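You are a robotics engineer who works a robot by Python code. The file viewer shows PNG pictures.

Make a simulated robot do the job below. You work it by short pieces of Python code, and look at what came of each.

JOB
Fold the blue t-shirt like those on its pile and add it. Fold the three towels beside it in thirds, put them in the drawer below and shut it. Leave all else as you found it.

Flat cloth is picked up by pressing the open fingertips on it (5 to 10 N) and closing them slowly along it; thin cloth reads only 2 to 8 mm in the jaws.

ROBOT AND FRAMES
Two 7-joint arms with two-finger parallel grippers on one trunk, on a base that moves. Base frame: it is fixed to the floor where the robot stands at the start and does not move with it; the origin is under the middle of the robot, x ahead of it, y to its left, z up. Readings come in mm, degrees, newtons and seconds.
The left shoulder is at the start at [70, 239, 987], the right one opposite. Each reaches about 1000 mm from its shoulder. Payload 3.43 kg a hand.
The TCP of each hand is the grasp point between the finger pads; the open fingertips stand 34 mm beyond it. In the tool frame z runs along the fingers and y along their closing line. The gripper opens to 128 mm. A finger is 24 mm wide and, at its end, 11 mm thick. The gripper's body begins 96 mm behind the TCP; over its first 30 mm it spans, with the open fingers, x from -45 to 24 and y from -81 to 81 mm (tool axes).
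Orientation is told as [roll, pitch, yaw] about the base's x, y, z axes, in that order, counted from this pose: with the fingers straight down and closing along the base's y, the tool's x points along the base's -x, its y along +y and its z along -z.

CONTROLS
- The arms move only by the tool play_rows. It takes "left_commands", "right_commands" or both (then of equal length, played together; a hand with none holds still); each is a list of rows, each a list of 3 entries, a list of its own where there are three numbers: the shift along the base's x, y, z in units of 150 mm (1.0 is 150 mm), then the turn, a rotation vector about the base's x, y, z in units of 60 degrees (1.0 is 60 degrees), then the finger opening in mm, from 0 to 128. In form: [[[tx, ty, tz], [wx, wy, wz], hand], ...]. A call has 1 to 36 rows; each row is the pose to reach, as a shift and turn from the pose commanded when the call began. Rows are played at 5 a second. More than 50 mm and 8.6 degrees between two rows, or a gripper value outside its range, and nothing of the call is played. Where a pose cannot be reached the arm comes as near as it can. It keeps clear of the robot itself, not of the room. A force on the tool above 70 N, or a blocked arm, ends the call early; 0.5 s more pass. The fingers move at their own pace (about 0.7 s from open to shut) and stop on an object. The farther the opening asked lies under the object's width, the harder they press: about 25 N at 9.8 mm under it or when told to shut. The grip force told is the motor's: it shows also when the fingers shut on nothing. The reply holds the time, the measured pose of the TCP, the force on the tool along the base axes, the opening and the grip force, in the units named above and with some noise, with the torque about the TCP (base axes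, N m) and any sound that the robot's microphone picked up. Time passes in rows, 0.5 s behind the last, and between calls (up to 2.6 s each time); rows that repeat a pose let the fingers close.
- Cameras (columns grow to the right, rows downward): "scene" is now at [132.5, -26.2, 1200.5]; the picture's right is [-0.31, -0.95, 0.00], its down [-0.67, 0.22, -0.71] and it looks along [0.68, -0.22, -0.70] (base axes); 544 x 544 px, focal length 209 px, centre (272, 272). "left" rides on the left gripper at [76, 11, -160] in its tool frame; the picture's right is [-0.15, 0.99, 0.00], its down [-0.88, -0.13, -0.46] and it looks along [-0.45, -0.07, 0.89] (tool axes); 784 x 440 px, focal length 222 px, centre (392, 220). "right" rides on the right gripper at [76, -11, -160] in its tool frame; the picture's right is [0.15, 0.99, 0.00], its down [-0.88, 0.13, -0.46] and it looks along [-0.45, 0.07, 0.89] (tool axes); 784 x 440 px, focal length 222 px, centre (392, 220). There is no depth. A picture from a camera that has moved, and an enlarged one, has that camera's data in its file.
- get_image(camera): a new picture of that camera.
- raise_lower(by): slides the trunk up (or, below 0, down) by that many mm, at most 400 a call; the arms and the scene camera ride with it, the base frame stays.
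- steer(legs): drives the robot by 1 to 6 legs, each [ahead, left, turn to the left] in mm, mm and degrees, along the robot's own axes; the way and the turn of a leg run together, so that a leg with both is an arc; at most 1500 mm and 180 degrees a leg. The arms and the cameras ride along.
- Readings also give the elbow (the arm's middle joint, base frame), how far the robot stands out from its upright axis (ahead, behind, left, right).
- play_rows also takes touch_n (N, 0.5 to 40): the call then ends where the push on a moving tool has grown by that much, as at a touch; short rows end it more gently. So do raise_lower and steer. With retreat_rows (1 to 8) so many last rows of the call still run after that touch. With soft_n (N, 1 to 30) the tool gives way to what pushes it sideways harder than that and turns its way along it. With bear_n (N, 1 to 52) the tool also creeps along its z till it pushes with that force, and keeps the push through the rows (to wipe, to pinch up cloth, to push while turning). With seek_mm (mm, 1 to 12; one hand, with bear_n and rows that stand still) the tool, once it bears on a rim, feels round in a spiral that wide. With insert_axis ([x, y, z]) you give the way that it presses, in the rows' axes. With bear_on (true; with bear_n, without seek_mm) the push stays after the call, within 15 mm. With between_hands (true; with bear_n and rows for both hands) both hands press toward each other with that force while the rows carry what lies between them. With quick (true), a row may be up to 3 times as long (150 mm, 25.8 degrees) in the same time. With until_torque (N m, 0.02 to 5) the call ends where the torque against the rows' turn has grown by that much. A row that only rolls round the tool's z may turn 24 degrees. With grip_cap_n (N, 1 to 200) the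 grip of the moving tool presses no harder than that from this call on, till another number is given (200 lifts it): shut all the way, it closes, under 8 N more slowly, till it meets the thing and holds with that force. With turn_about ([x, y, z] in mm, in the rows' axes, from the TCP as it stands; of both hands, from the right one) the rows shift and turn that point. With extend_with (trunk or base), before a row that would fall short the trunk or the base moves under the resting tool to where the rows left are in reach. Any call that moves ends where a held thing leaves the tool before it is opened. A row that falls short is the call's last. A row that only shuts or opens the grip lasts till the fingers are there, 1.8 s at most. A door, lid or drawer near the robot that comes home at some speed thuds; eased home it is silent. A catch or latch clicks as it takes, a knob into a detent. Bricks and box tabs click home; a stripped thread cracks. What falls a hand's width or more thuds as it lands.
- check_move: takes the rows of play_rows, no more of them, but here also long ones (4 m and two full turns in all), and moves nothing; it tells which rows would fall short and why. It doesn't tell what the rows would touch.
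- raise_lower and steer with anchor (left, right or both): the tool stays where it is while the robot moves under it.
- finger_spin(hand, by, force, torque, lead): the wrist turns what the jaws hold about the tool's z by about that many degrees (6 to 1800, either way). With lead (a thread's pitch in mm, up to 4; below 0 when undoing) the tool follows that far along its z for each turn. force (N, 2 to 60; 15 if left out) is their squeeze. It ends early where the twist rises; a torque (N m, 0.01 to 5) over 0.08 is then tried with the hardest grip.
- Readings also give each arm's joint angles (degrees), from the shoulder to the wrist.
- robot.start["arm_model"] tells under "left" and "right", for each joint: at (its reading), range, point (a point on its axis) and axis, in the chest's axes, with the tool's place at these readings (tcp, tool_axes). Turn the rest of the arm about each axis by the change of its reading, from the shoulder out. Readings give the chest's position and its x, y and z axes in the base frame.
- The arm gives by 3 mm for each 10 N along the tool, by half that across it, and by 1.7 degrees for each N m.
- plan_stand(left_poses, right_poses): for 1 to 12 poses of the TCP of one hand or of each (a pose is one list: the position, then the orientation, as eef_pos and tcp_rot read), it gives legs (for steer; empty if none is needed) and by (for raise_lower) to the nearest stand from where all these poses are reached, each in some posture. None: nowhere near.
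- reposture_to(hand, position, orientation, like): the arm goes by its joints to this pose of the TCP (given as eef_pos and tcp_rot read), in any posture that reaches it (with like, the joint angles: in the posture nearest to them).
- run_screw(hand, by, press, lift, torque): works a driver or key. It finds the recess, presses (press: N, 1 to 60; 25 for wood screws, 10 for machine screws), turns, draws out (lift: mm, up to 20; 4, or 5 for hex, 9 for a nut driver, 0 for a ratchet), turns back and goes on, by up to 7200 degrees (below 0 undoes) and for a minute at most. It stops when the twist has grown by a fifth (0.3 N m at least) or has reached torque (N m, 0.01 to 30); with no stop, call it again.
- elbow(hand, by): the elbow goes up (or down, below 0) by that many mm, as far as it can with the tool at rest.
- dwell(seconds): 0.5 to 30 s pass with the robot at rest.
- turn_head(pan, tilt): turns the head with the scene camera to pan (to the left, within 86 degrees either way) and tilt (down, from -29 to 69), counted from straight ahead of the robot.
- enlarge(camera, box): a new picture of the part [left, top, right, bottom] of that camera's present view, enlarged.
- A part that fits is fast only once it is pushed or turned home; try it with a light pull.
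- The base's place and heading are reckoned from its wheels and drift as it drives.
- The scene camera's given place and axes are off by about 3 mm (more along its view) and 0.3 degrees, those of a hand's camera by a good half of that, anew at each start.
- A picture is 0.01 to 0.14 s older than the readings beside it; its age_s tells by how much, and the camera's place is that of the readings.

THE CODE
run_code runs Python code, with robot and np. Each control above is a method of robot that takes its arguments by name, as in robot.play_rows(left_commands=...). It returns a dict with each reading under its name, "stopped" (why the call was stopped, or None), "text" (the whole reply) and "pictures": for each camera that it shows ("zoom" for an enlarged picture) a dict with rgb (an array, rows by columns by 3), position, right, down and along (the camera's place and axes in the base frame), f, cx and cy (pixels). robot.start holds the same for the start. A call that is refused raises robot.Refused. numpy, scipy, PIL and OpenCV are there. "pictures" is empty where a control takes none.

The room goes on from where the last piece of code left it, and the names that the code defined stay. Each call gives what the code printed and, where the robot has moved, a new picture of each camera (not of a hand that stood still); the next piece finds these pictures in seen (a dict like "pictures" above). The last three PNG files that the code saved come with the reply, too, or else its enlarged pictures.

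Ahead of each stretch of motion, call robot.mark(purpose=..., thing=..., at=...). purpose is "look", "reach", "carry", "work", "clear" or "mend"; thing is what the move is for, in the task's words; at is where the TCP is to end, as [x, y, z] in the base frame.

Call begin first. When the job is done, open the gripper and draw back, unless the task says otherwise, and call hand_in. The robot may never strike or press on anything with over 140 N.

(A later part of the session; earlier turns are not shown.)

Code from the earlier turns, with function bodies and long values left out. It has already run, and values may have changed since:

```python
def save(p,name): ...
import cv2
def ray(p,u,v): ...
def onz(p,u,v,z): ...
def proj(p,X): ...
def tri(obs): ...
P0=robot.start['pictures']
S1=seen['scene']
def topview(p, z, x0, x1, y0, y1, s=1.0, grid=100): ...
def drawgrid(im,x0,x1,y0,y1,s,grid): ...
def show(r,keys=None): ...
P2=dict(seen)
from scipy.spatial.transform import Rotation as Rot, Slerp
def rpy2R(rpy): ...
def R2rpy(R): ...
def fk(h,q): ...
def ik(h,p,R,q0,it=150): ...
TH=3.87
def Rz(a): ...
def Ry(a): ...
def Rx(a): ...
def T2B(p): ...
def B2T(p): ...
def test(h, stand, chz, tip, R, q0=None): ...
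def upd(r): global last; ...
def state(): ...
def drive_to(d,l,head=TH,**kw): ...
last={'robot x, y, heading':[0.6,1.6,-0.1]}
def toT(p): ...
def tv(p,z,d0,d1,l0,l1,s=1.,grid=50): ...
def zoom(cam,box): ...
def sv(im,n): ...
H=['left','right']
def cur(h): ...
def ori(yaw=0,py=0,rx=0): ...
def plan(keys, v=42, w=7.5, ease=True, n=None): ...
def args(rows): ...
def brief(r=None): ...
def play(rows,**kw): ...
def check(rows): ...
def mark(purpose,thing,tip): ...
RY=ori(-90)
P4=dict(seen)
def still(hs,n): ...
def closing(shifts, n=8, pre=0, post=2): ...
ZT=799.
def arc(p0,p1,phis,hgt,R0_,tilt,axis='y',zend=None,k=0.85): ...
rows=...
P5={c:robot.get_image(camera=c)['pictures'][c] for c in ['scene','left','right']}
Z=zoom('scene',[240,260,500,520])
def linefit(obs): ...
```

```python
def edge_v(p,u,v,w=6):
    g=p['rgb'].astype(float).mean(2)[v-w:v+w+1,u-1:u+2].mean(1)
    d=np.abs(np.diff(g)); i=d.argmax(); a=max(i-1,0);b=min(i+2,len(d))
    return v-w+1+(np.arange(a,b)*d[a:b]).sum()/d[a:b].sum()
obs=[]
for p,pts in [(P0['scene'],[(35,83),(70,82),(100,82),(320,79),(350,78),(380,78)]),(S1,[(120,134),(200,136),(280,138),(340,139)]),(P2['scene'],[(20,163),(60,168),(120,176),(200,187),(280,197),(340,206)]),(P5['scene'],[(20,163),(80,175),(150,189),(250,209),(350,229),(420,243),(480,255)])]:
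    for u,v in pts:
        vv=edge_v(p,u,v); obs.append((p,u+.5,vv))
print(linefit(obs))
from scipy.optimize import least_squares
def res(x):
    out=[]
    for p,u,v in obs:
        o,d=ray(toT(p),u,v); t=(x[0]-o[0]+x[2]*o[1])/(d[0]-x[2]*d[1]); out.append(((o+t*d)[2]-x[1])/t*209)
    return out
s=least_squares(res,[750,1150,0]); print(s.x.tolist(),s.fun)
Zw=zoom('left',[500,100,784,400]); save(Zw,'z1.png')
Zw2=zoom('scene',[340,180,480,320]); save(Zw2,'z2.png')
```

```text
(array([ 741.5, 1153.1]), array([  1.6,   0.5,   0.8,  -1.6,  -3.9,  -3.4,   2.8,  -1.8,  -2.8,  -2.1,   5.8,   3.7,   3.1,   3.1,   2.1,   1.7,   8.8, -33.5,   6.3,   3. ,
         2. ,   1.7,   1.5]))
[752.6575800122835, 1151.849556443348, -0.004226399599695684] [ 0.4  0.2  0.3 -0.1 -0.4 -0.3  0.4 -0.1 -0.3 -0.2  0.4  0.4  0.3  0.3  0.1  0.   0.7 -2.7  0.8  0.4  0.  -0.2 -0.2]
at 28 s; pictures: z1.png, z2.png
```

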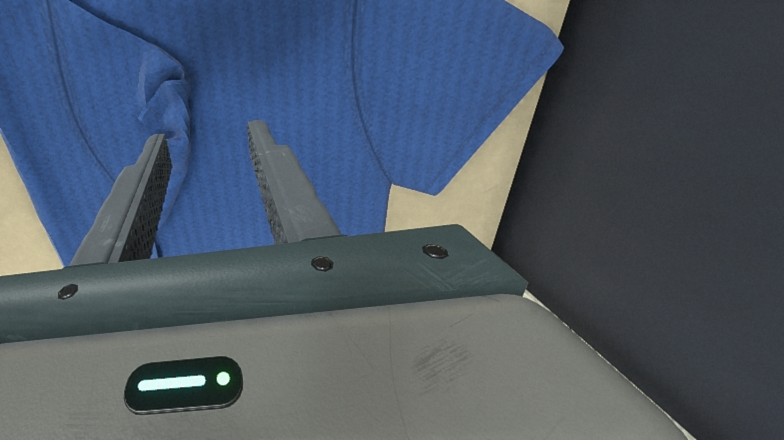

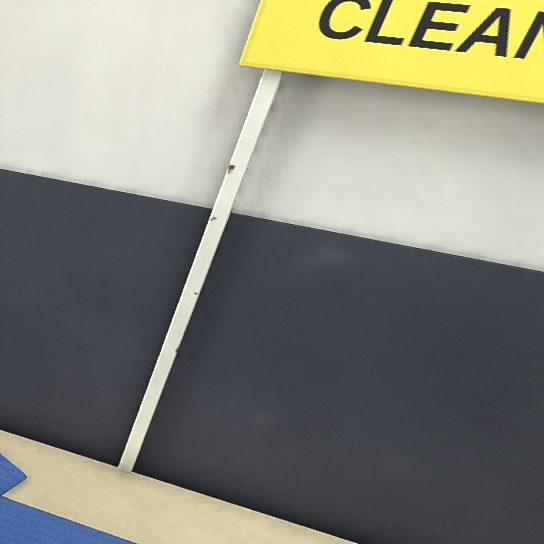

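```python
import itertools
def boxpts(x,y,z): return np.array(list(itertools.product(x,y,z)),float)
def handpts(h,g):
    s=1 if h=='left' else -1
    P=[boxpts((-46,26),(-92,92),(-96,-160)),boxpts((58,104),(s*11-24,s*11+24),(-140,-190)),boxpts((-12,12),(-g/2-11,g/2+11),(34,)),boxpts((-14,14),(-g/2-17,g/2+17),(-60,))]
    a=np.linspace(0,2*np.pi,12,endpoint=False)
    P.append(np.c_[48*np.cos(a),48*np.sin(a),np.full(12,-175)])
    P.append(np.c_[58*np.cos(a),58*np.sin(a),np.full(12,-236)])
    return np.vstack(P)
def overlay(p,h,pos,rpy,g):
    im=np.ascontiguousarray(p['rgb']).astype(np.uint8).copy()
    X=np.array(pos)+handpts(h,g)@rpy2R(rpy).T
    for u,v in proj(p,X): cv2.circle(im,(int(u),int(v)),2,(255,0,0),-1)
    return im
a=overlay(P0['scene'],'left',robot.start['left_eef_pos'],robot.start['left_tcp_rot'],128)
Zr=zoom('scene',[424,290,544,410]); Zl_=zoom('scene',[260,220,370,330])
sv(np.hstack([cv2.resize(a[140:320,100:280],(544,544)),overlay(Zr,'right',last['right_eef_pos'],last['right_tcp_rot'],46),overlay(Zl_,'left',last['left_eef_pos'],last['left_tcp_rot'],50)]),'t1.png')
```

```text
at 28 s; pictures: t1.png
```

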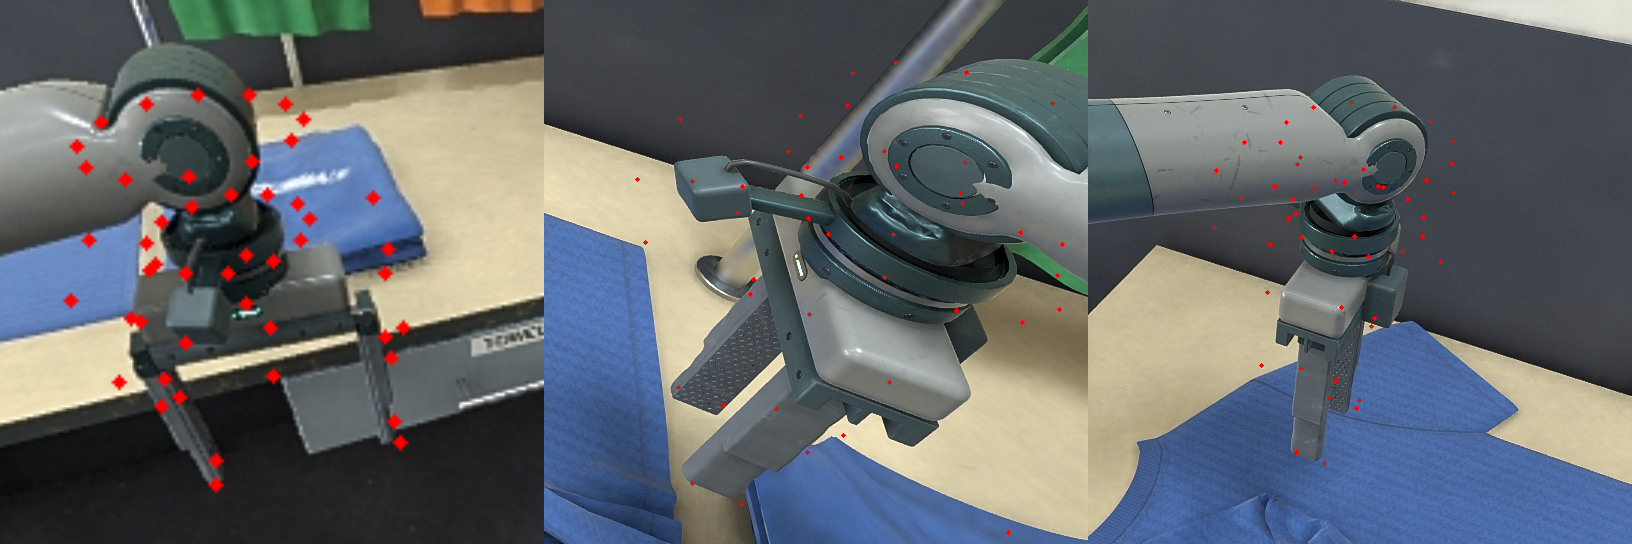

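```python
def handpts(h,g):
    s=1 if h=='left' else -1
    P=[boxpts((-46,26),(-81,0,81),(-96,-150)),boxpts((60,98),(s*11-18,s*11+18),(-145,-185)),boxpts((-12,12),(-g/2-11,g/2+11),(34,)),boxpts((-14,14),(-g/2-17,g/2+17),(-60,))]
    a=np.linspace(0,2*np.pi,12,endpoint=False)
    for z in (-175,-236): P.append(np.c_[48*np.cos(a),48*np.sin(a),np.full(12,z)])
    return np.vstack(P)
def rowposes(h,rows):
    p,R=cur(h); tcp=p-34*R[:,2]
    return [(tcp+Rz(-TH)@np.array(r[0])*150,Rot.from_rotvec(np.radians(Rz(-TH)@np.array(r[1])*60)).as_matrix()@R,r[2]) for r in rows]
POSTS=[(609,114)]
def clearance(rows):
    for h in rows:
        X=np.vstack([p+handpts(h,g)@R.T for p,R,g in rowposes(h,rows[h])])
        body=np.vstack([p+np.delete(handpts(h,g),range(20,24),0)@R.T for p,R,g in rowposes(h,rows[h])])
        low=X[X[:,2]<1185]
        print(' ',h,'max d',X[:,0].max().round(),'min z',X[:,2].min().round(),'body min z',body[:,2].min().round(),'post',[np.hypot(low[:,0]-a,low[:,1]-b).min().round() if len(low) else None for a,b in POSTS])
mark('reach','blue t-shirt, far sleeve and hem corner',(604,697,905))
r=drive_to(-140,485); brief()
```

```text
t 31.1 stopped None chest z 1286.4 base [-135.6  483.9] -0.1
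  left tip [604.5 708.4 904.5] rpy [  0.1   0.1 -89.7] F [ 0.1  0.1 -0.2] open 50.3 gf 0.1 q [80, 28, -89, 68, 83, -83, -50]
  right tip [517.7 215.6 902.9] rpy [  0.   -0.1 -89.5] F [-0.4 -0.5 -0.2] open 45.6 gf 0.1 q [83, 42, -96, 90, -96, 80, -41]
at 31 s; pictures: scene, right, left
```

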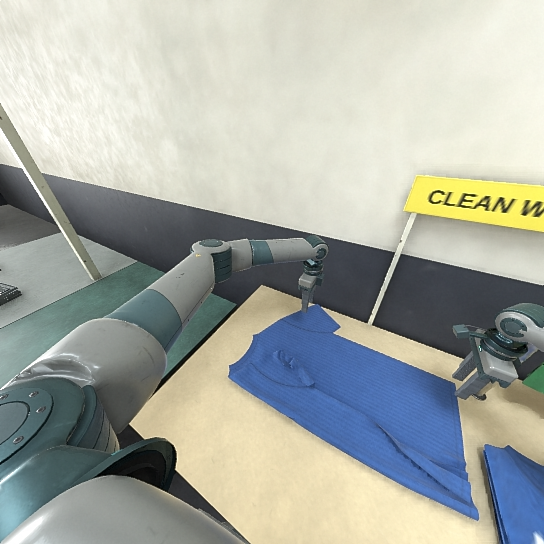

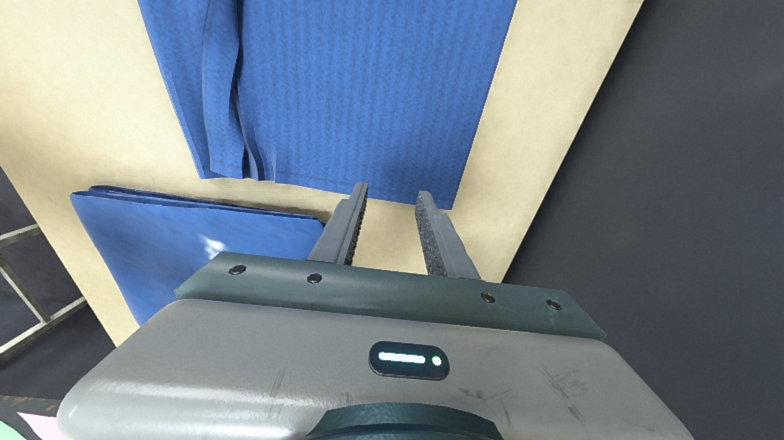

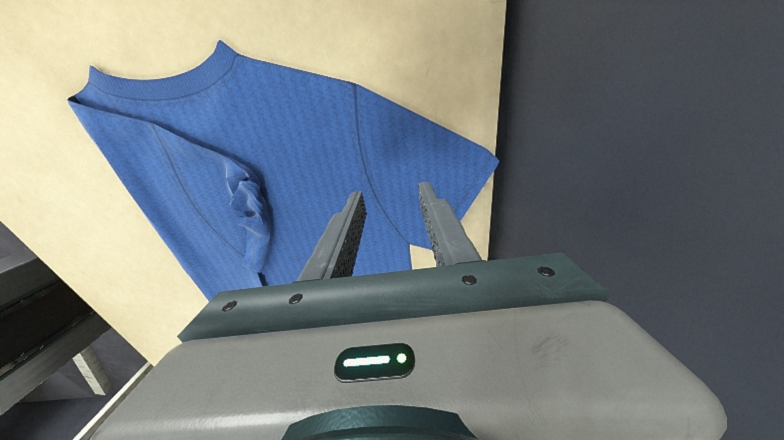

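```python
P6=dict(seen)
print('far hem',onz(toT(P6['right']),452,209,802),'tip',onz(toT(P6['left']),500,160,802),'pit',onz(toT(P6['left']),410,244,802),'neck',onz(toT(P6['left']),91,65,802),onz(toT(P6['left']),220,40,802),'fold',onz(toT(P6['left']),68,99,803),onz(toT(P6['right']),201,178,803))
sv(np.hstack([tv(P6['left'],802,200,800,550,950,1.2),tv(P6['right'],802,200,800,50,450,1.2)]),'t1.png')
RL=Ry(-25)@ori(-179.9); RR=Rx(-8)@RY
rows=plan({'left':[((660,700,880),Ry(-18)@ori(-140),42),((705,694,840),RL,38),((716,693,815),RL,38)],
           'right':[((565,205,860),Rx(-6)@RY,36),((585,199,830),RR,32),((586,197,809),RR,32)]})
check(rows);clearance(rows)
```

```text
far hem [612.8 173.6 802. ] tip [747.6 702.  802. ] pit [616.  587.7 802. ] neck [291.5 872.3 802. ] [443.5 872.6 802. ] fold [241.2 846.1 803. ] [263.2 166.2 803. ]
15 rows: every row is in reach
  left max d 729.0 min z 810.0 body min z 894.0 post [np.float64(491.0)]
  right max d 667.0 min z 807.0 body min z 900.0 post [np.float64(57.0)]
at 31 s; pictures: scene, t1.png
```

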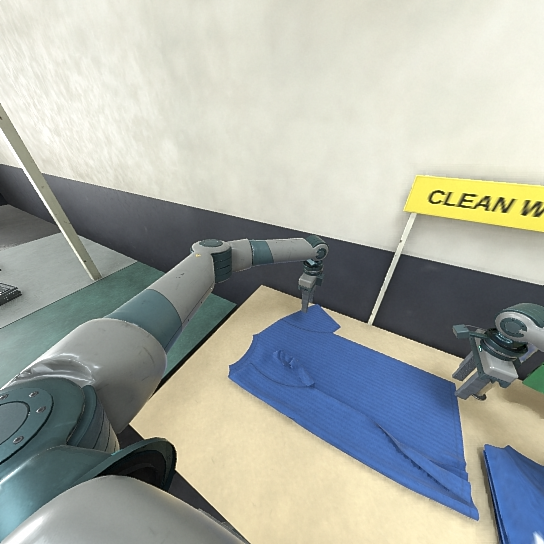

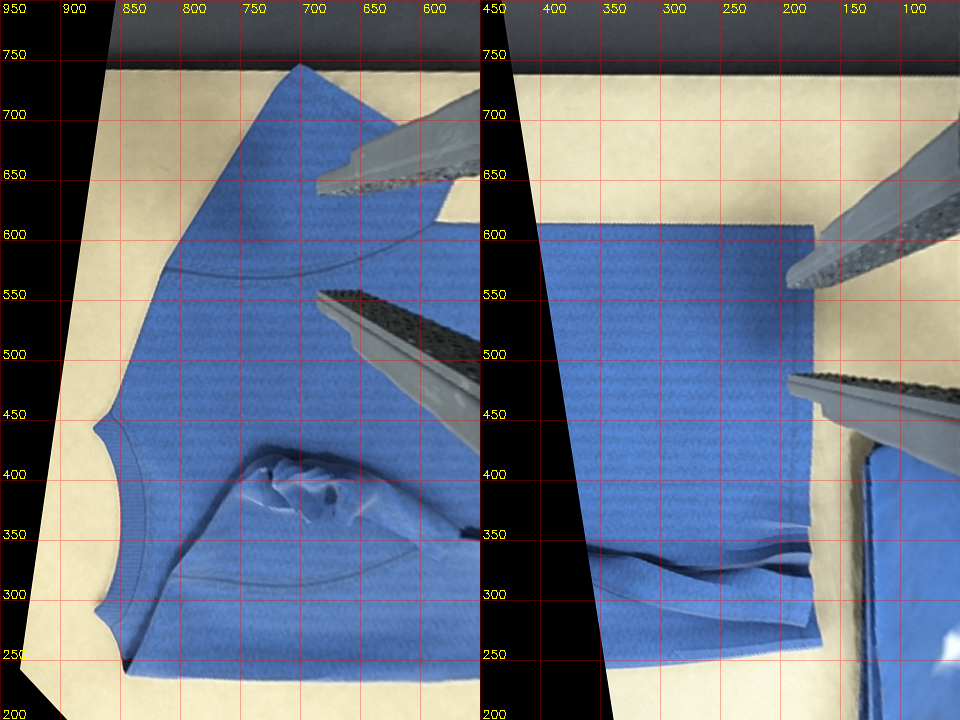

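```python
mark('reach','blue t-shirt, far sleeve and hem corner',(718,693,807))
r=play(rows)
```

```text
t 35.3 stopped None chest z 1285.9 base [-135.6  483.9] -0.1
  left tip [715.5 692.7 814.9] rpy [   0.   25. -180.] F [ 0.1 -0.  -0.3] open 38.6 gf 0.0 q [75, 23, -98, 59, 66, -52, -133]
  right tip [585.5 196.8 809. ] rpy [ -0.1  -7.9 -90.1] F [ 0.1 -0.1  0.5] open 33.5 gf 0.0 q [77, 29, -99, 66, -101, 76, -50]
   left joints allow a turn about the tool's z of : [40.0, -360.0]
   right joints allow a turn about the tool's z of : [230.0, -120.0]
at 35 s; pictures: scene, right, left
```

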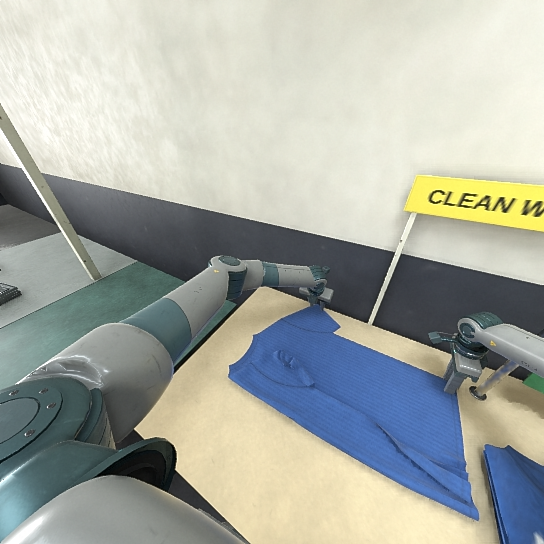

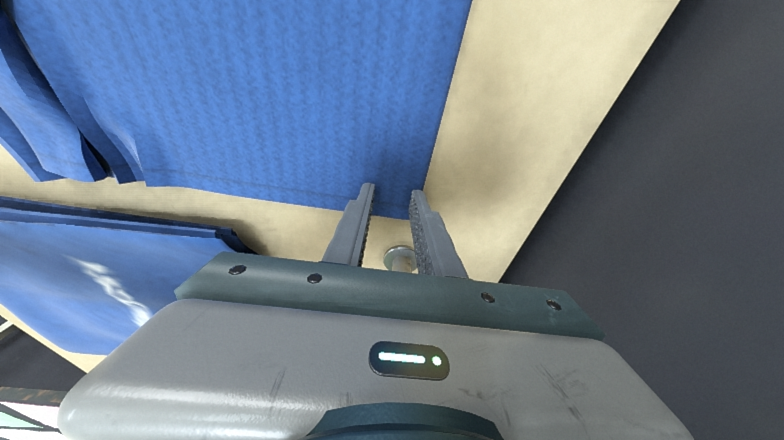

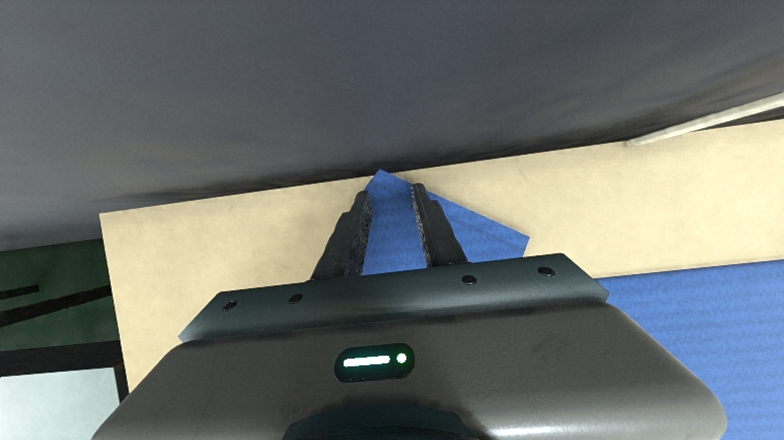

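```python
r=play(closing({'left':(0,0,0),'right':(-9,0,0)},n=6,pre=8),bear_n=7)
```

```text
t 38.6 stopped None chest z 1285.9 base [-135.6  483.9] -0.1
  left tip [721.8 691.6 806.8] rpy [   0.4   24.9 -180. ] F [-0.7 -0.9  6.7] open 3.5 gf 21.8 q [74, 21, -98, 55, 67, -51, -136]
  right tip [577.7 195.7 803.5] rpy [  0.4  -7.6 -90.2] F [2.  0.6 7.4] open 4.3 gf 25.1 q [76, 30, -99, 68, -102, 75, -49]
   left_mean force : [-0.62, -0.8, 6.88]
   right_mean force : [1.69, 1.1, 6.64]
   left joints allow a turn about the tool's z of : [40.0, -360.0]
   right joints allow a turn about the tool's z of : [230.0, -120.0]
at 39 s; pictures: scene, right, left
```

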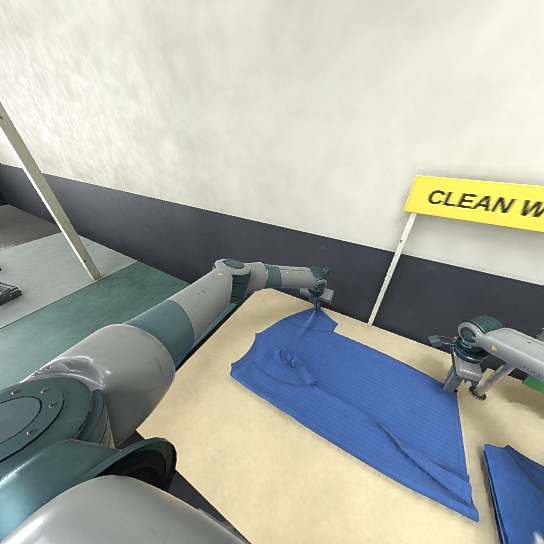

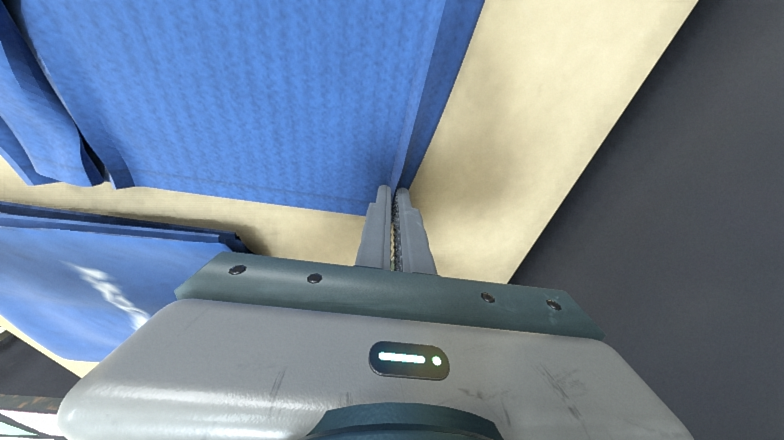

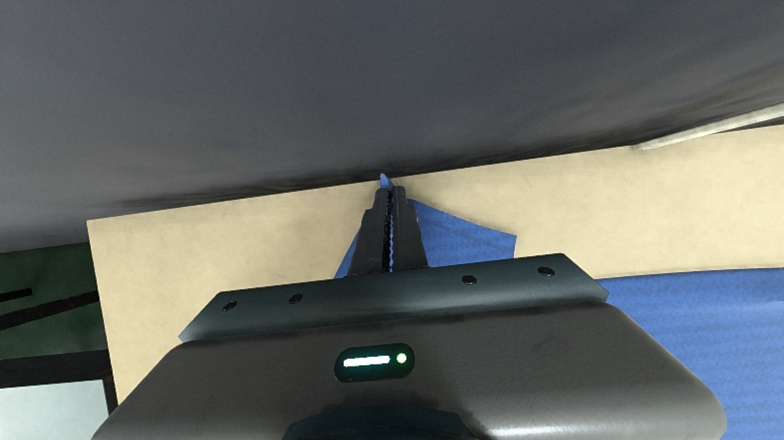

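```python
pl,Rl=cur('left');pr,Rr=cur('right')
EL,ER=(316,693,827),(445,197,818)
phis=[20,45,70,95,120,145,165,180]
rows=plan({'left':arc(pl,EL,phis,145,Rl,-35),'right':arc(pr,ER,phis,46,Rr,-32)},v=30)
check(rows);clearance(rows)
mark('work','fold the far side of the blue t-shirt',EL)
r=play(rows)
Z=zoom('scene',[210,280,510,544]); 
sv(tv(Z,ZT+4,150,700,100,950,1.1,50),'t1.png')
```

```text
21 rows: left hand would fall short: row 16, 17, 18, 19 (row 16: joint 4 at its end (1 is at the shoulder); short by 30.0 mm and 2.0 degrees; another posture of the arm reaches the last pose; with extend_with the robot looks for a place from which the rows are in reach)
  left max d 732.0 min z 817.0 body min z 852.0 post [np.float64(498.0)]
  right max d 657.0 min z 807.0 body min z 881.0 post [np.float64(54.0)]
t 42.3 stopped None chest z 1287.1 base [-135.6  483.9] -0.1
  left tip [390.5 693.1 931.6] rpy [  0.   46.4 179.8] F [ 0.6 -0.  -0.8] open 3.5 gf 21.5 q [70, 49, -106, 144, 11, -92, -79]
  right tip [460.  196.6 843.3] rpy [ 21.6  -7.4 -93. ] F [-0.6  0.5  0.7] open 4.3 gf 25.0 q [75, 49, -102, 116, -134, 75, -11]
   left hand out of reach, approached as far as the arm can : row 16 (row 16: joint 4 at its end (1 is at the shoulder); short by 30.0 mm and 2.0 degrees)
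   left joints allow a turn about the tool's z of : [120.0, -340.0]
   right joints allow a turn about the tool's z of : [230.0, -180.0]
at 43 s; pictures: scene, right, left, t1.png
```

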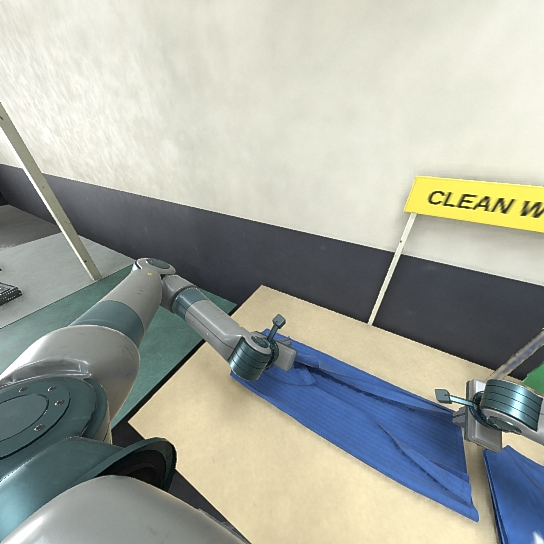

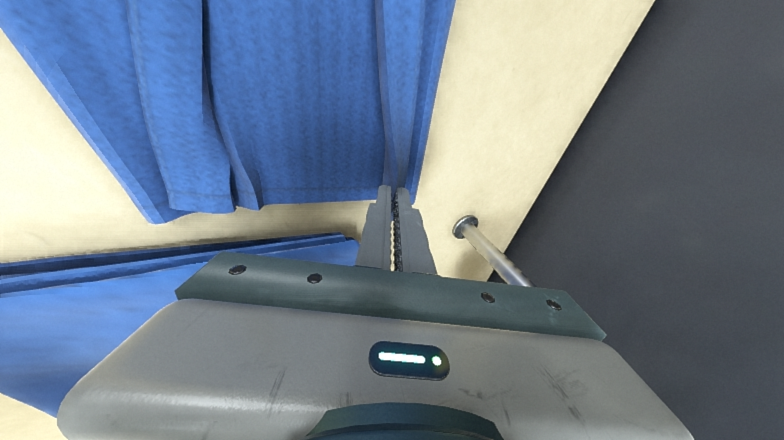

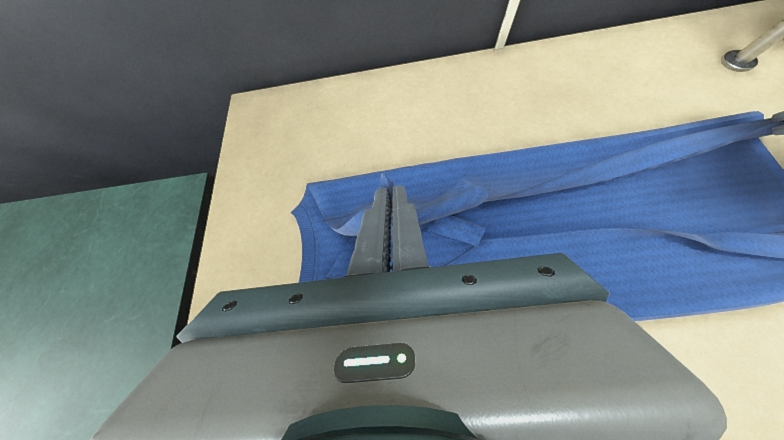

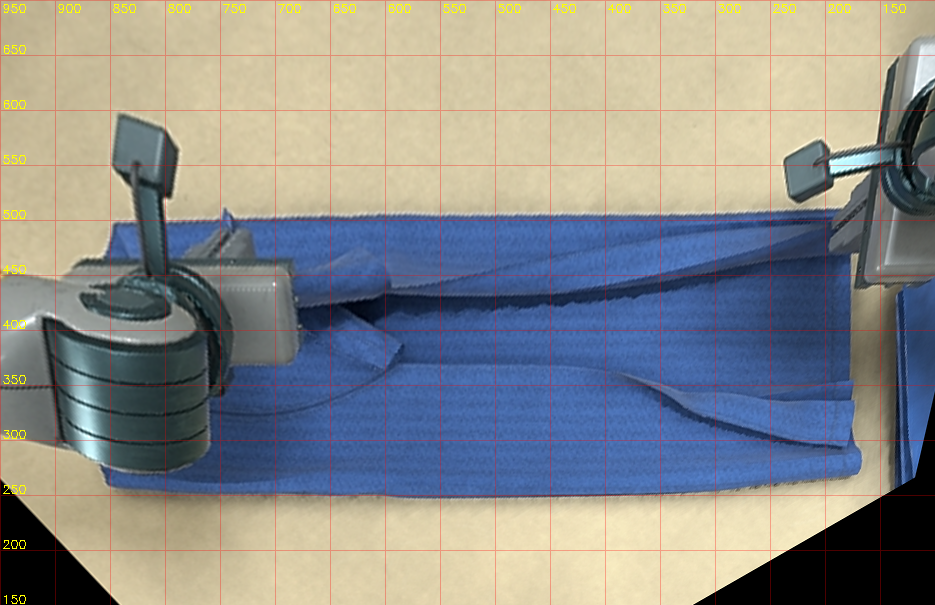

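```python
print(onz(toT(seen['left']),307,184,806),onz(toT(seen['left']),560,143,806),onz(toT(seen['left']),760,112,806),onz(toT(seen['right']),456,3,806),onz(toT(seen['right']),416,200,806))
def ok(rows):
    c=check(rows); clearance(rows); return 'every row is in reach' in c['text']
RLe=lambda t:Ry(t)@ori(-179.9)
rows=plan({'left':[((358,693,885),RLe(-48)),((332,693,848),RLe(-51)),((318,693,827),RLe(-54))],'right':[((454,197,833),Ry(-26)@RR),((449,197,824),Ry(-30)@RR),((446,197,818),Ry(-32)@RR)]},v=25)
for h in H:
    l=rows[h][-1]; rows[h]+= [[l[0],l[1],12.],[l[0],l[1],22. if h=='right' else 30.]]
if ok(rows): r=play(rows)
```

```text
[496.9 839.4 806. ] [502.3 430.4 806. ] [503.7 145.8 806. ] [502.9 343.  806. ] [509.  170.1 806. ]
9 rows: every row is in reach
  left max d 391.0 min z 817.0 body min z 866.0 post [np.float64(583.0)]
  right max d 486.0 min z 805.0 body min z 880.0 post [np.float64(138.0)]
t 46.0 stopped None chest z 1286.8 base [-135.6  483.9] -0.1
  left tip [318.  692.9 825.7] rpy [   0.3   53.6 -179.5] F [ 0.2  0.1 -0.3] open 29.6 gf 0.0 q [52, 45, -119, 138, -22, -97, -71]
  right tip [446.4 197.  817.7] rpy [ 32.4  -6.7 -94.4] F [-1.   0.2  1.3] open 22.2 gf 0.2 q [68, 51, -105, 121, -154, 75, 0]
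   left_mean force : [0.35, -0.01, -0.3]
   right_mean force : [-0.95, 0.24, 1.37]
   left joints allow a turn about the tool's z of : [120.0, -350.0]
   right joints allow a turn about the tool's z of : [210.0, -200.0]
at 46 s; pictures: scene, right, left
```

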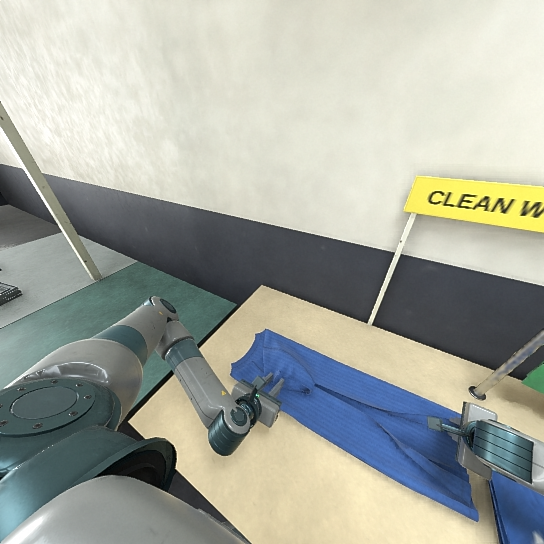

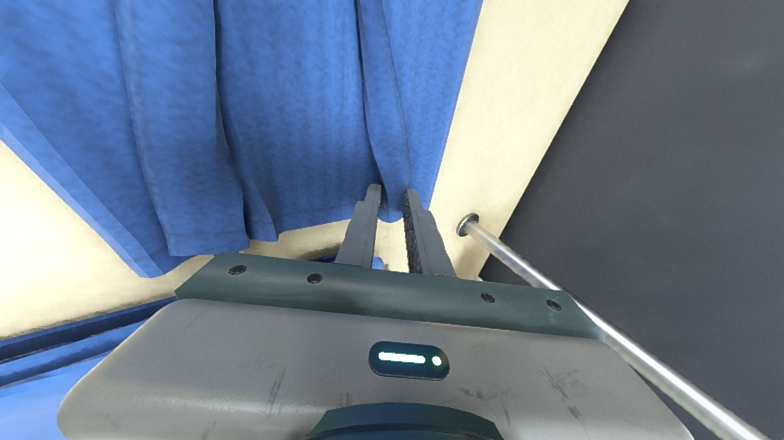

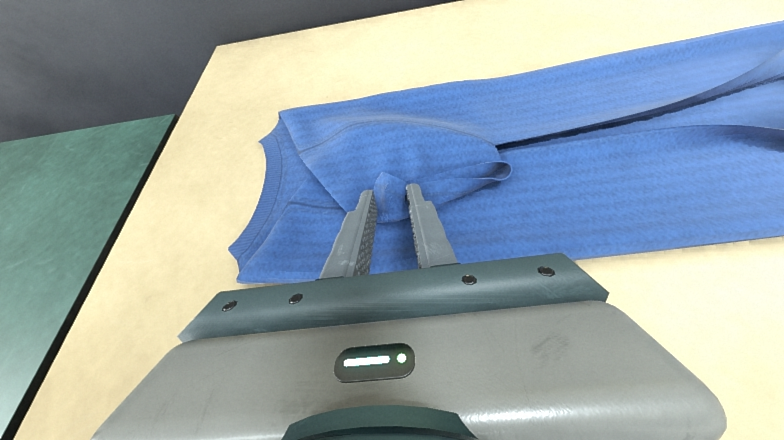

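```python
RB=ori(-179.9)
for st in [(-136,484),(-136,400),(-160,370)]:
  for lean in (0,-15):
    print(st,lean)
    for h,tip in [('left',(490,198,805)),('right',(280,198,805)),('left',(490,400,1020)),('right',(280,400,1020))]:
        print('  ',h,tip,test(h,st,1287,tip,Ry(lean)@RB,[75,20,-95,70,80,-70,-100] if h=='left' else [70,50,-100,110,-120,70,60]))
for st in [(-136,660),(-160,650)]:
    print(st)
    for h,tip,tl in [('left',(490,850,825),-20),('right',(280,850,825),-20),('left',(490,670,1020),0),('right',(280,670,1020),0),('left',(490,560,810),0),('right',(260,560,810),0)]:
        print('  ',h,tip,test(h,st,1287,tip,Rx(tl)@RB,[75,20,-95,70,80,-70,-100] if h=='left' else [70,50,-100,110,-120,70,60]))
```

```text
(-136, 484) 0
   left (490, 198, 805) (array([  68.7,  -21. ,  -90. ,   19.7,   72.7,  -76.4, -125.1]), np.float64(165.6), np.float64(11.0), array([ 297.4,  540.4, 1147.8]))
   right (280, 198, 805) (array([  66.6,   58.1, -100.8,  127. , -119. ,   74. ,   74.1]), np.float64(0.1), np.float64(0.0), array([ 165.7, -101.5, 1183. ]))
   left (490, 400, 1020) (array([  90.9,    3. ,  -91.5,   76.8,   91.4,  -88.9, -106.1]), np.float64(0.1), np.float64(0.0), array([ 364.6,  714.2, 1295.4]))
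   right (280, 400, 1020) (array([ 87.2,  29.2, -86.7, 132.4, -90.2,  93. , 103.1]), np.float64(0.0), np.float64(0.0), array([ 324.8,   65.2, 1272.7]))
(-136, 484) -15
   left (490, 198, 805) (array([  65.1,  -21. ,  -90. ,   39.8,   52.7,  -75.4, -108. ]), np.float64(92.5), np.float64(6.0), array([ 288.1,  540.3, 1125.8]))
   right (280, 198, 805) (array([  60.9,   61.4, -102.4,  136.1, -143.2,   73.7,   85.3]), np.float64(0.0), np.float64(0.0), array([ 136.1, -115.3, 1169.6]))
   left (490, 400, 1020) (array([ 92.7,   5.4, -94.9,  91.7,  77.7, -84.5, -92.5]), np.float64(0.0), np.float64(0.0), array([ 364.2,  732.6, 1306.5]))
   right (280, 400, 1020) (array([  86.6,   26.3,  -88.1,  142. , -104.9,   99.2,  115.4]), np.float64(6.7), np.float64(1.2), array([ 333.2,   85.2, 1266.8]))
(-136, 400) 0
   left (490, 198, 805) (array([  71.9,  -19. ,  -98.2,   40.7,   80.4,  -75.9, -117.8]), np.float64(0.0), np.float64(0.0), array([ 309.2,  470.3, 1162.1]))
   right (280, 198, 805) (array([  65.9,   46.3,  -99.9,  127.2, -120. ,   79.2,   85.1]), np.float64(0.1), np.float64(0.0), array([ 224.6, -126.3, 1153.9]))
   left (490, 400, 1020) (array([  91.3,   13.9,  -91.9,   86.7,   91.6,  -88.6, -107.2]), np.float64(0.1), np.float64(0.0), array([ 358.7,  711.7, 1297.5]))
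   right (280, 400, 1020) (array([ 86.2,  16.5, -85.8, 125. , -91. ,  94.5, 108.2]), np.float64(0.0), np.float64(0.0), array([ 354.4,   71.1, 1263.9]))
(-136, 400) -15
   left (490, 198, 805) (array([  73.3,  -13.8, -104. ,   61.4,   64.7,  -71.6,  -96.7]), np.float64(0.0), np.float64(0.0), array([ 324.5,  507.2, 1164.1]))
   right (280, 198, 805) (array([  60.7,   47.7, -102.1,  136.4, -143.2,   83.5,   95.3]), np.float64(0.0), np.float64(0.0), array([ 204.6, -133.9, 1130.7]))
   left (490, 400, 1020) (array([ 93. ,  16.5, -95.3, 101.1,  77.2, -83.8, -94.1]), np.float64(0.0), np.float64(0.0), array([ 354.6,  730.7, 1308.1]))
   right (280, 400, 1020) (array([  86. ,   13. ,  -87.9,  134.8, -104.7,  101.2,  120. ]), np.float64(0.0), np.float64(0.0), array([ 359.1,   96.9, 1261.5]))
(-160, 370) 0
   left (490, 198, 805) (array([  72.5,  -16.3,  -98. ,   40.1,   81.3,  -75.6, -121.2]), np.float64(0.1), np.float64(0.0), array([ 293.7,  458.9, 1163.7]))
   right (280, 198, 805) (array([  66.7,   41.3,  -98.9,  122.8, -118. ,   79.9,   85.3]), np.float64(0.1), np.float64(0.0), array([ 224.7, -127.4, 1149.3]))
   left (490, 400, 1020) (array([  91.4,   16.2,  -92.1,   83.9,   91.7,  -88.5, -112.3]), np.float64(0.0), np.float64(0.0), array([ 331.4,  698.7, 1297.8]))
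   right (280, 400, 1020) (array([ 86.2,  12.9, -85.7, 118.1, -91.5,  94.6, 104.9]), np.float64(0.1), np.float64(0.0), array([ 335.2,   67.3, 1263.6]))
(-160, 370) -15
   left (490, 198, 805) (array([  73.9,  -10.5, -103.6,   61.8,   65.3,  -70.4,  -99.5]), np.float64(0.0), np.float64(0.0), array([ 308.6,  501.2, 1166.2]))
   right (280, 198, 805) (array([  62.3,   42.5, -101.2,  132.3, -140.4,   84.1,   95.7]), np.float64(0.0), np.float64(0.0), array([ 207.3, -134.7, 1126.7]))
   left (490, 400, 1020) (array([ 92.9,  19.6, -95.4,  99.1,  77.4, -82.7, -99.1]), np.float64(0.0), np.float64(0.0), array([ 325.1,  723.6, 1307. ]))
   right (280, 400, 1020) (array([  86. ,   10.3,  -87.7,  128.1, -105.4,  100.4,  116. ]), np.float64(0.0), np.float64(0.0), array([ 337.7,   87.4, 1261.1]))
(-136, 660)
   left (490, 850, 825) (array([  69.9,   42.4,  -91.2,   89.2,   90.1,  -60.9, -136.7]), np.float64(0.0), np.float64(0.0), array([ 253. , 1165.2, 1171.6]))
   right (280, 850, 825) (array([  62.7,  -21. ,  -94.8,   72.3, -113.8,  107.2,   95.1]), np.float64(0.3), np.float64(0.0), array([ 279.7,  605.3, 1108.6]))
   left (490, 670, 1020) (array([  91.3,   15.2,  -92. ,   87.6,   91.6,  -88.5, -107.5]), np.float64(0.1), np.float64(0.0), array([ 357. ,  981. , 1297.8]))
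   right (280, 670, 1020) (array([ 86.1,  15.1, -85.7, 123.9, -91.1,  94.7, 108.6]), np.float64(0.0), np.float64(0.0), array([ 356.5,  341.7, 1263. ]))
   left (490, 560, 810) (array([  74.3,   -2.1,  -99.3,   64.7,   79.4,  -75.8, -110.6]), np.float64(0.0), np.float64(0.0), array([ 345.2,  852.6, 1168.5]))
   right (260, 560, 810) (array([  64.6,   31.5,  -98.9,  126.7, -120.5,   85.8,   97.9]), np.float64(0.0), np.float64(0.0), array([ 278.7,  224.8, 1121. ]))
(-160, 650)
   left (490, 850, 825) (array([  70. ,   40.9,  -90.1,   83.5,   92.3,  -62.2, -141.4]), np.float64(0.0), np.float64(0.0), array([ 235.9, 1146.1, 1170.3]))
   right (280, 850, 825) (array([  60.3,  -21. ,  -90. ,   66.1, -119.9,  109.2,   88.7]), np.float64(19.4), np.float64(1.6), array([ 249.1,  595.4, 1096.6]))
   left (490, 670, 1020) (array([  91.3,   15. ,  -92.1,   83. ,   91.7,  -88.6, -112. ]), np.float64(0.0), np.float64(0.0), array([ 333.2,  969.7, 1297.5]))
   right (280, 670, 1020) (array([ 86.3,  14.3, -85.8, 119.2, -91.4,  94.5, 104.6]), np.float64(0.1), np.float64(0.0), array([ 333.6,  337. , 1264.4]))
   left (490, 560, 810) (array([  74.4,   -2.5,  -98.8,   59.5,   80.5,  -75.5, -115.4]), np.float64(0.0), np.float64(0.0), array([ 321. ,  839.1, 1169.5]))
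   right (260, 560, 810) (array([  65.7,   30. ,  -98.1,  122.6, -118.6,   84.8,   95.3]), np.float64(0.0), np.float64(0.0), array([ 262.6,  224.9, 1125.9]))
at 46 s; pictures: none, as the robot has not moved
```

```python
RB=ori(-179.9)
rows=plan({'left':[((314,693,850),RLe(-46),36),((345,670,895),RLe(-28),36),((420,560,910),RLe(-10),34),((485,400,900),RB,32)],
           'right':[((438,198,838),Ry(-27)@RR,26),((410,210,875),Ry(-16)@ori(-110),30),((340,255,895),Ry(-5)@ori(-150),32),((282,300,885),RB,32)]},v=40)
if ok(rows):
    mark('reach','blue t-shirt, hem',(485,400,900))
    r=play(rows)
    r=drive_to(-138,380); brief()
```

```text
16 rows: left hand would fall short: row 2, 3, 4 (row 2: joint 4 at its end (1 is at the shoulder); short by 11.0 mm and 3.0 degrees; another posture of the arm reaches the last pose; with extend_with the robot looks for a place from which the rows are in reach)
  left max d 583.0 min z 830.0 body min z 888.0 post [np.float64(227.0)]
  right max d 463.0 min z 816.0 body min z 894.0 post [np.float64(164.0)]
at 46 s; pictures: scene
```

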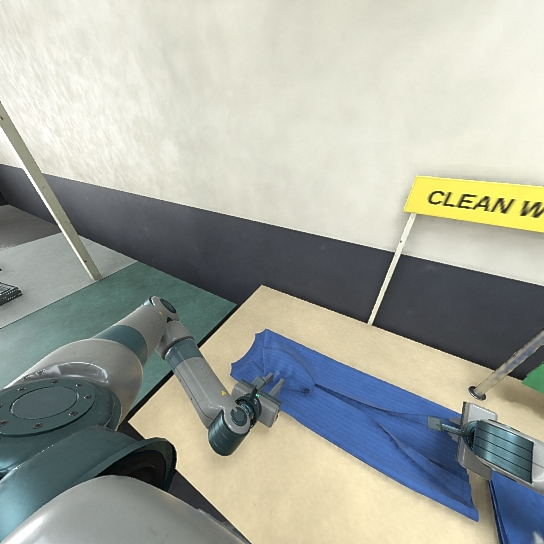

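```python
rows=plan({'left':[((321,693,848),RLe(-41),36),((365,665,885),RLe(-22),36),((430,560,905),RLe(-8),34),((485,400,900),RB,32)],
           'right':[((438,198,838),Ry(-27)@RR,26),((410,210,875),Ry(-16)@ori(-110),30),((340,255,895),Ry(-5)@ori(-150),32),((282,300,885),RB,32)]},v=40)
if ok(rows):
    mark('reach','blue t-shirt, hem',(485,400,900))
    r=play(rows)
    r=drive_to(-138,380); brief()
```

```text
17 rows: every row is in reach
  left max d 583.0 min z 823.0 body min z 882.0 post [np.float64(227.0)]
  right max d 465.0 min z 811.0 body min z 888.0 post [np.float64(162.0)]
t 51.1 stopped None chest z 1286.5 base [-135.6  483.9] -0.1
  left tip [485.6 399.6 899.6] rpy [  0.    0.  179.9] F [ 0.   0.2 -0.3] open 32.4 gf 0.1 q [80, 3, -92, 76, 80, -85, -106]
  right tip [282.  299.6 885. ] rpy [  -0.2   -0.1 -179.6] F [ 0.1 -0.5 -0.4] open 30.0 gf 0.0 q [68, 45, -88, 133, -111, 90, 87]
   left joints allow a turn about the tool's z of : [60.0, -290.0]
   right joints allow a turn about the tool's z of : [90.0, -270.0]
t 53.1 stopped None chest z 1286.5 base [-138.1  382.6] -0.1
  left tip [483.  297.5 900.2] rpy [   0.     0.3 -179.9] F [ 0.4 -0.  -0.2] open 32.4 gf 0.1 q [80, 3, -92, 76, 80, -85, -106]
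  right tip [279.8 196.1 885.1] rpy [  -0.1   -0.1 -179.5] F [ 0.   0.  -0.5] open 30.0 gf 0.0 q [68, 45, -88, 133, -111, 90, 87]
at 53 s; pictures: scene, right, left
```

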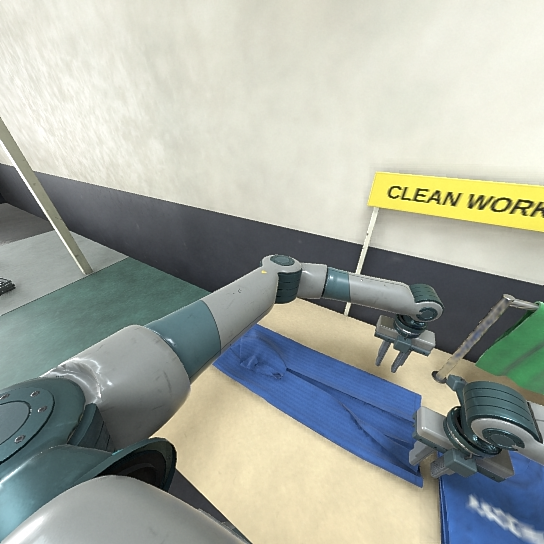

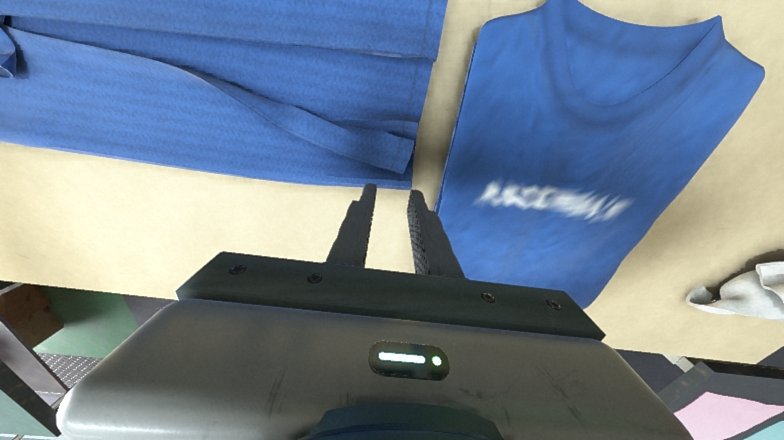

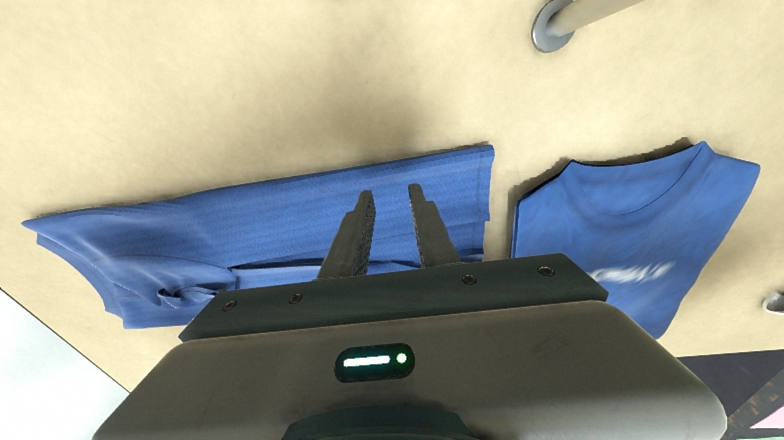

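```python
P7=dict(seen)
sv(np.vstack([tv(P7['left'],805,200,560,-200,950,.9),tv(P7['right'],805,200,560,-200,950,.9),tv(P7['scene'],805,200,560,-200,950,.9)]),'t1.png')
Z=zoom('right',[200,20,500,220]); sv(tv(Z,805,230,430,140,400,3),'t2.png')
```

```text
at 53 s; pictures: t1.png, t2.png
```

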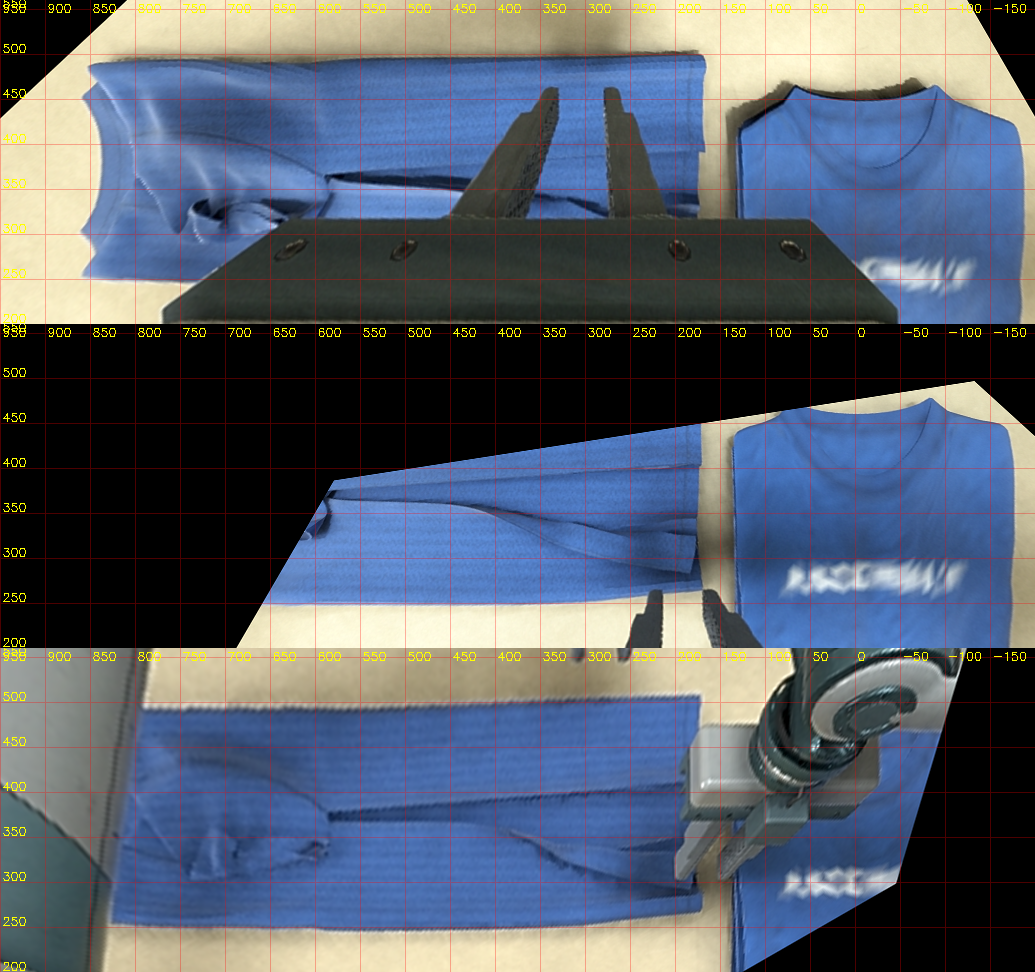

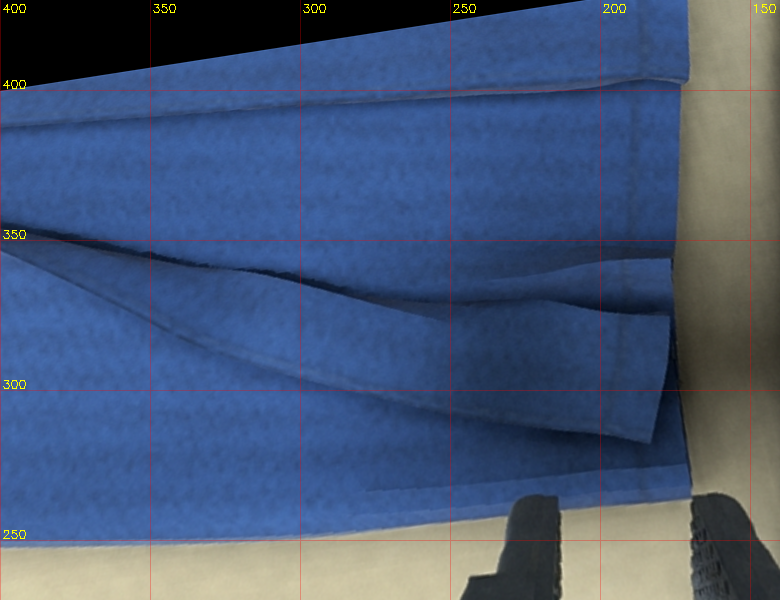

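```python
rows=plan({'left':[((486,215,850),RB,34),((487,199,813),RB,34)],'right':[((280,199,850),RB,34),((280,201,815),RB,34)]},v=32)
if ok(rows):
    mark('reach','blue t-shirt, hem corners',(487,199,805))
    r=play(rows)
    r=play(closing({'left':(0,13,0),'right':(0,13,0)},n=6,pre=8),bear_n=8)
```

```text
6 rows: every row is in reach
  left max d 585.0 min z 813.0 body min z 907.0 post [np.float64(61.0)]
  right max d 378.0 min z 815.0 body min z 909.0 post [np.float64(243.0)]
t 54.8 stopped None chest z 1286.5 base [-138.1  382.7] -0.1
  left tip [487.2 198.6 812.6] rpy [  -0.2    0.1 -180. ] F [-0.2 -0.1 -0.1] open 32.4 gf 0.1 q [72, -14, -94, 50, 76, -79, -114]
  right tip [279.7 200.5 815.2] rpy [ -0.2  -0.3 179.9] F [-0.7 -0.3  0.1] open 33.1 gf 0.1 q [61, 44, -92, 128, -120, 86, 86]
   left joints allow a turn about the tool's z of : [50.0, -300.0]
   right joints allow a turn about the tool's z of : [100.0, -280.0]
t 58.2 stopped None chest z 1286.6 base [-138.1  382.6] -0.1
  left tip [486.7 208.6 804.5] rpy [  0.3   0.  179.9] F [ 0.5 -2.6  8.2] open 6.2 gf 2.2 q [71, -12, -94, 51, 75, -78, -114]
  right tip [280.1 212.5 804.7] rpy [  0.    0.3 179.8] F [-0.3 -2.8  7.6] open 3.1 gf 20.6 q [60, 42, -92, 127, -121, 86, 87]
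   left_mean force : [0.43, -2.61, 7.98]
   right_mean force : [-0.06, -2.55, 7.31]
   left joints allow a turn about the tool's z of : [50.0, -300.0]
   right joints allow a turn about the tool's z of : [110.0, -280.0]
at 58 s; pictures: scene, right, left
```

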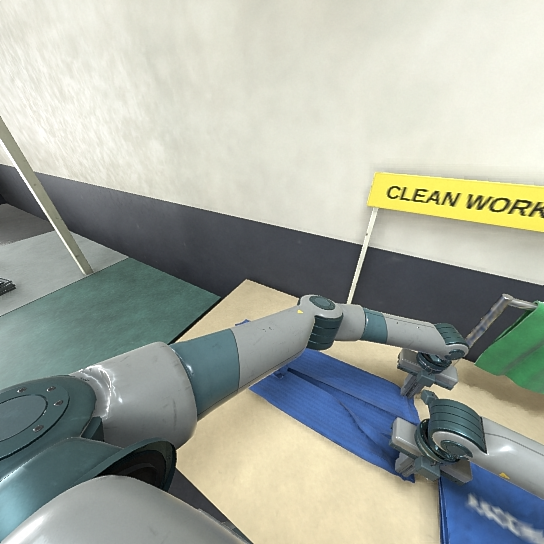

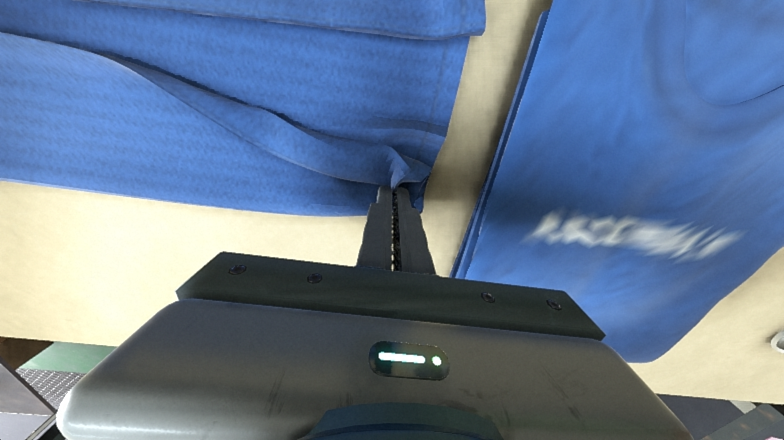

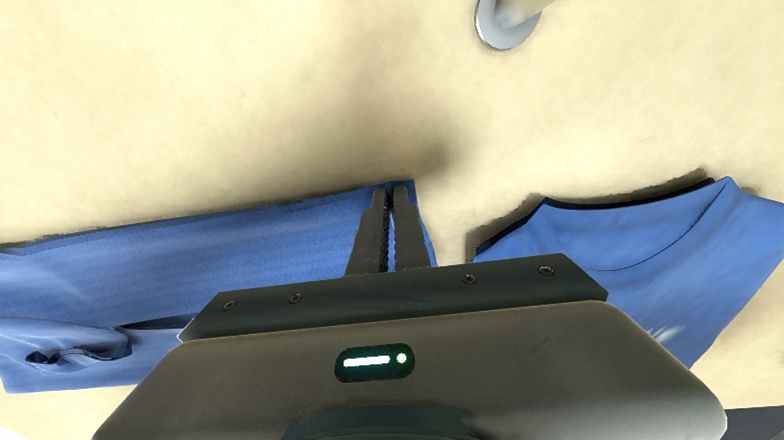

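```python
save(zoom('left',[320,150,480,260]),'z1.png'); save(zoom('right',[320,130,480,240]),'z2.png'); save(zoom('scene',[370,350,460,440]),'z3.png')
r=robot.get_image(camera='left'); print(r['text'])
```

```text
taken
at 58 s; pictures: z1.png, z2.png, z3.png
```

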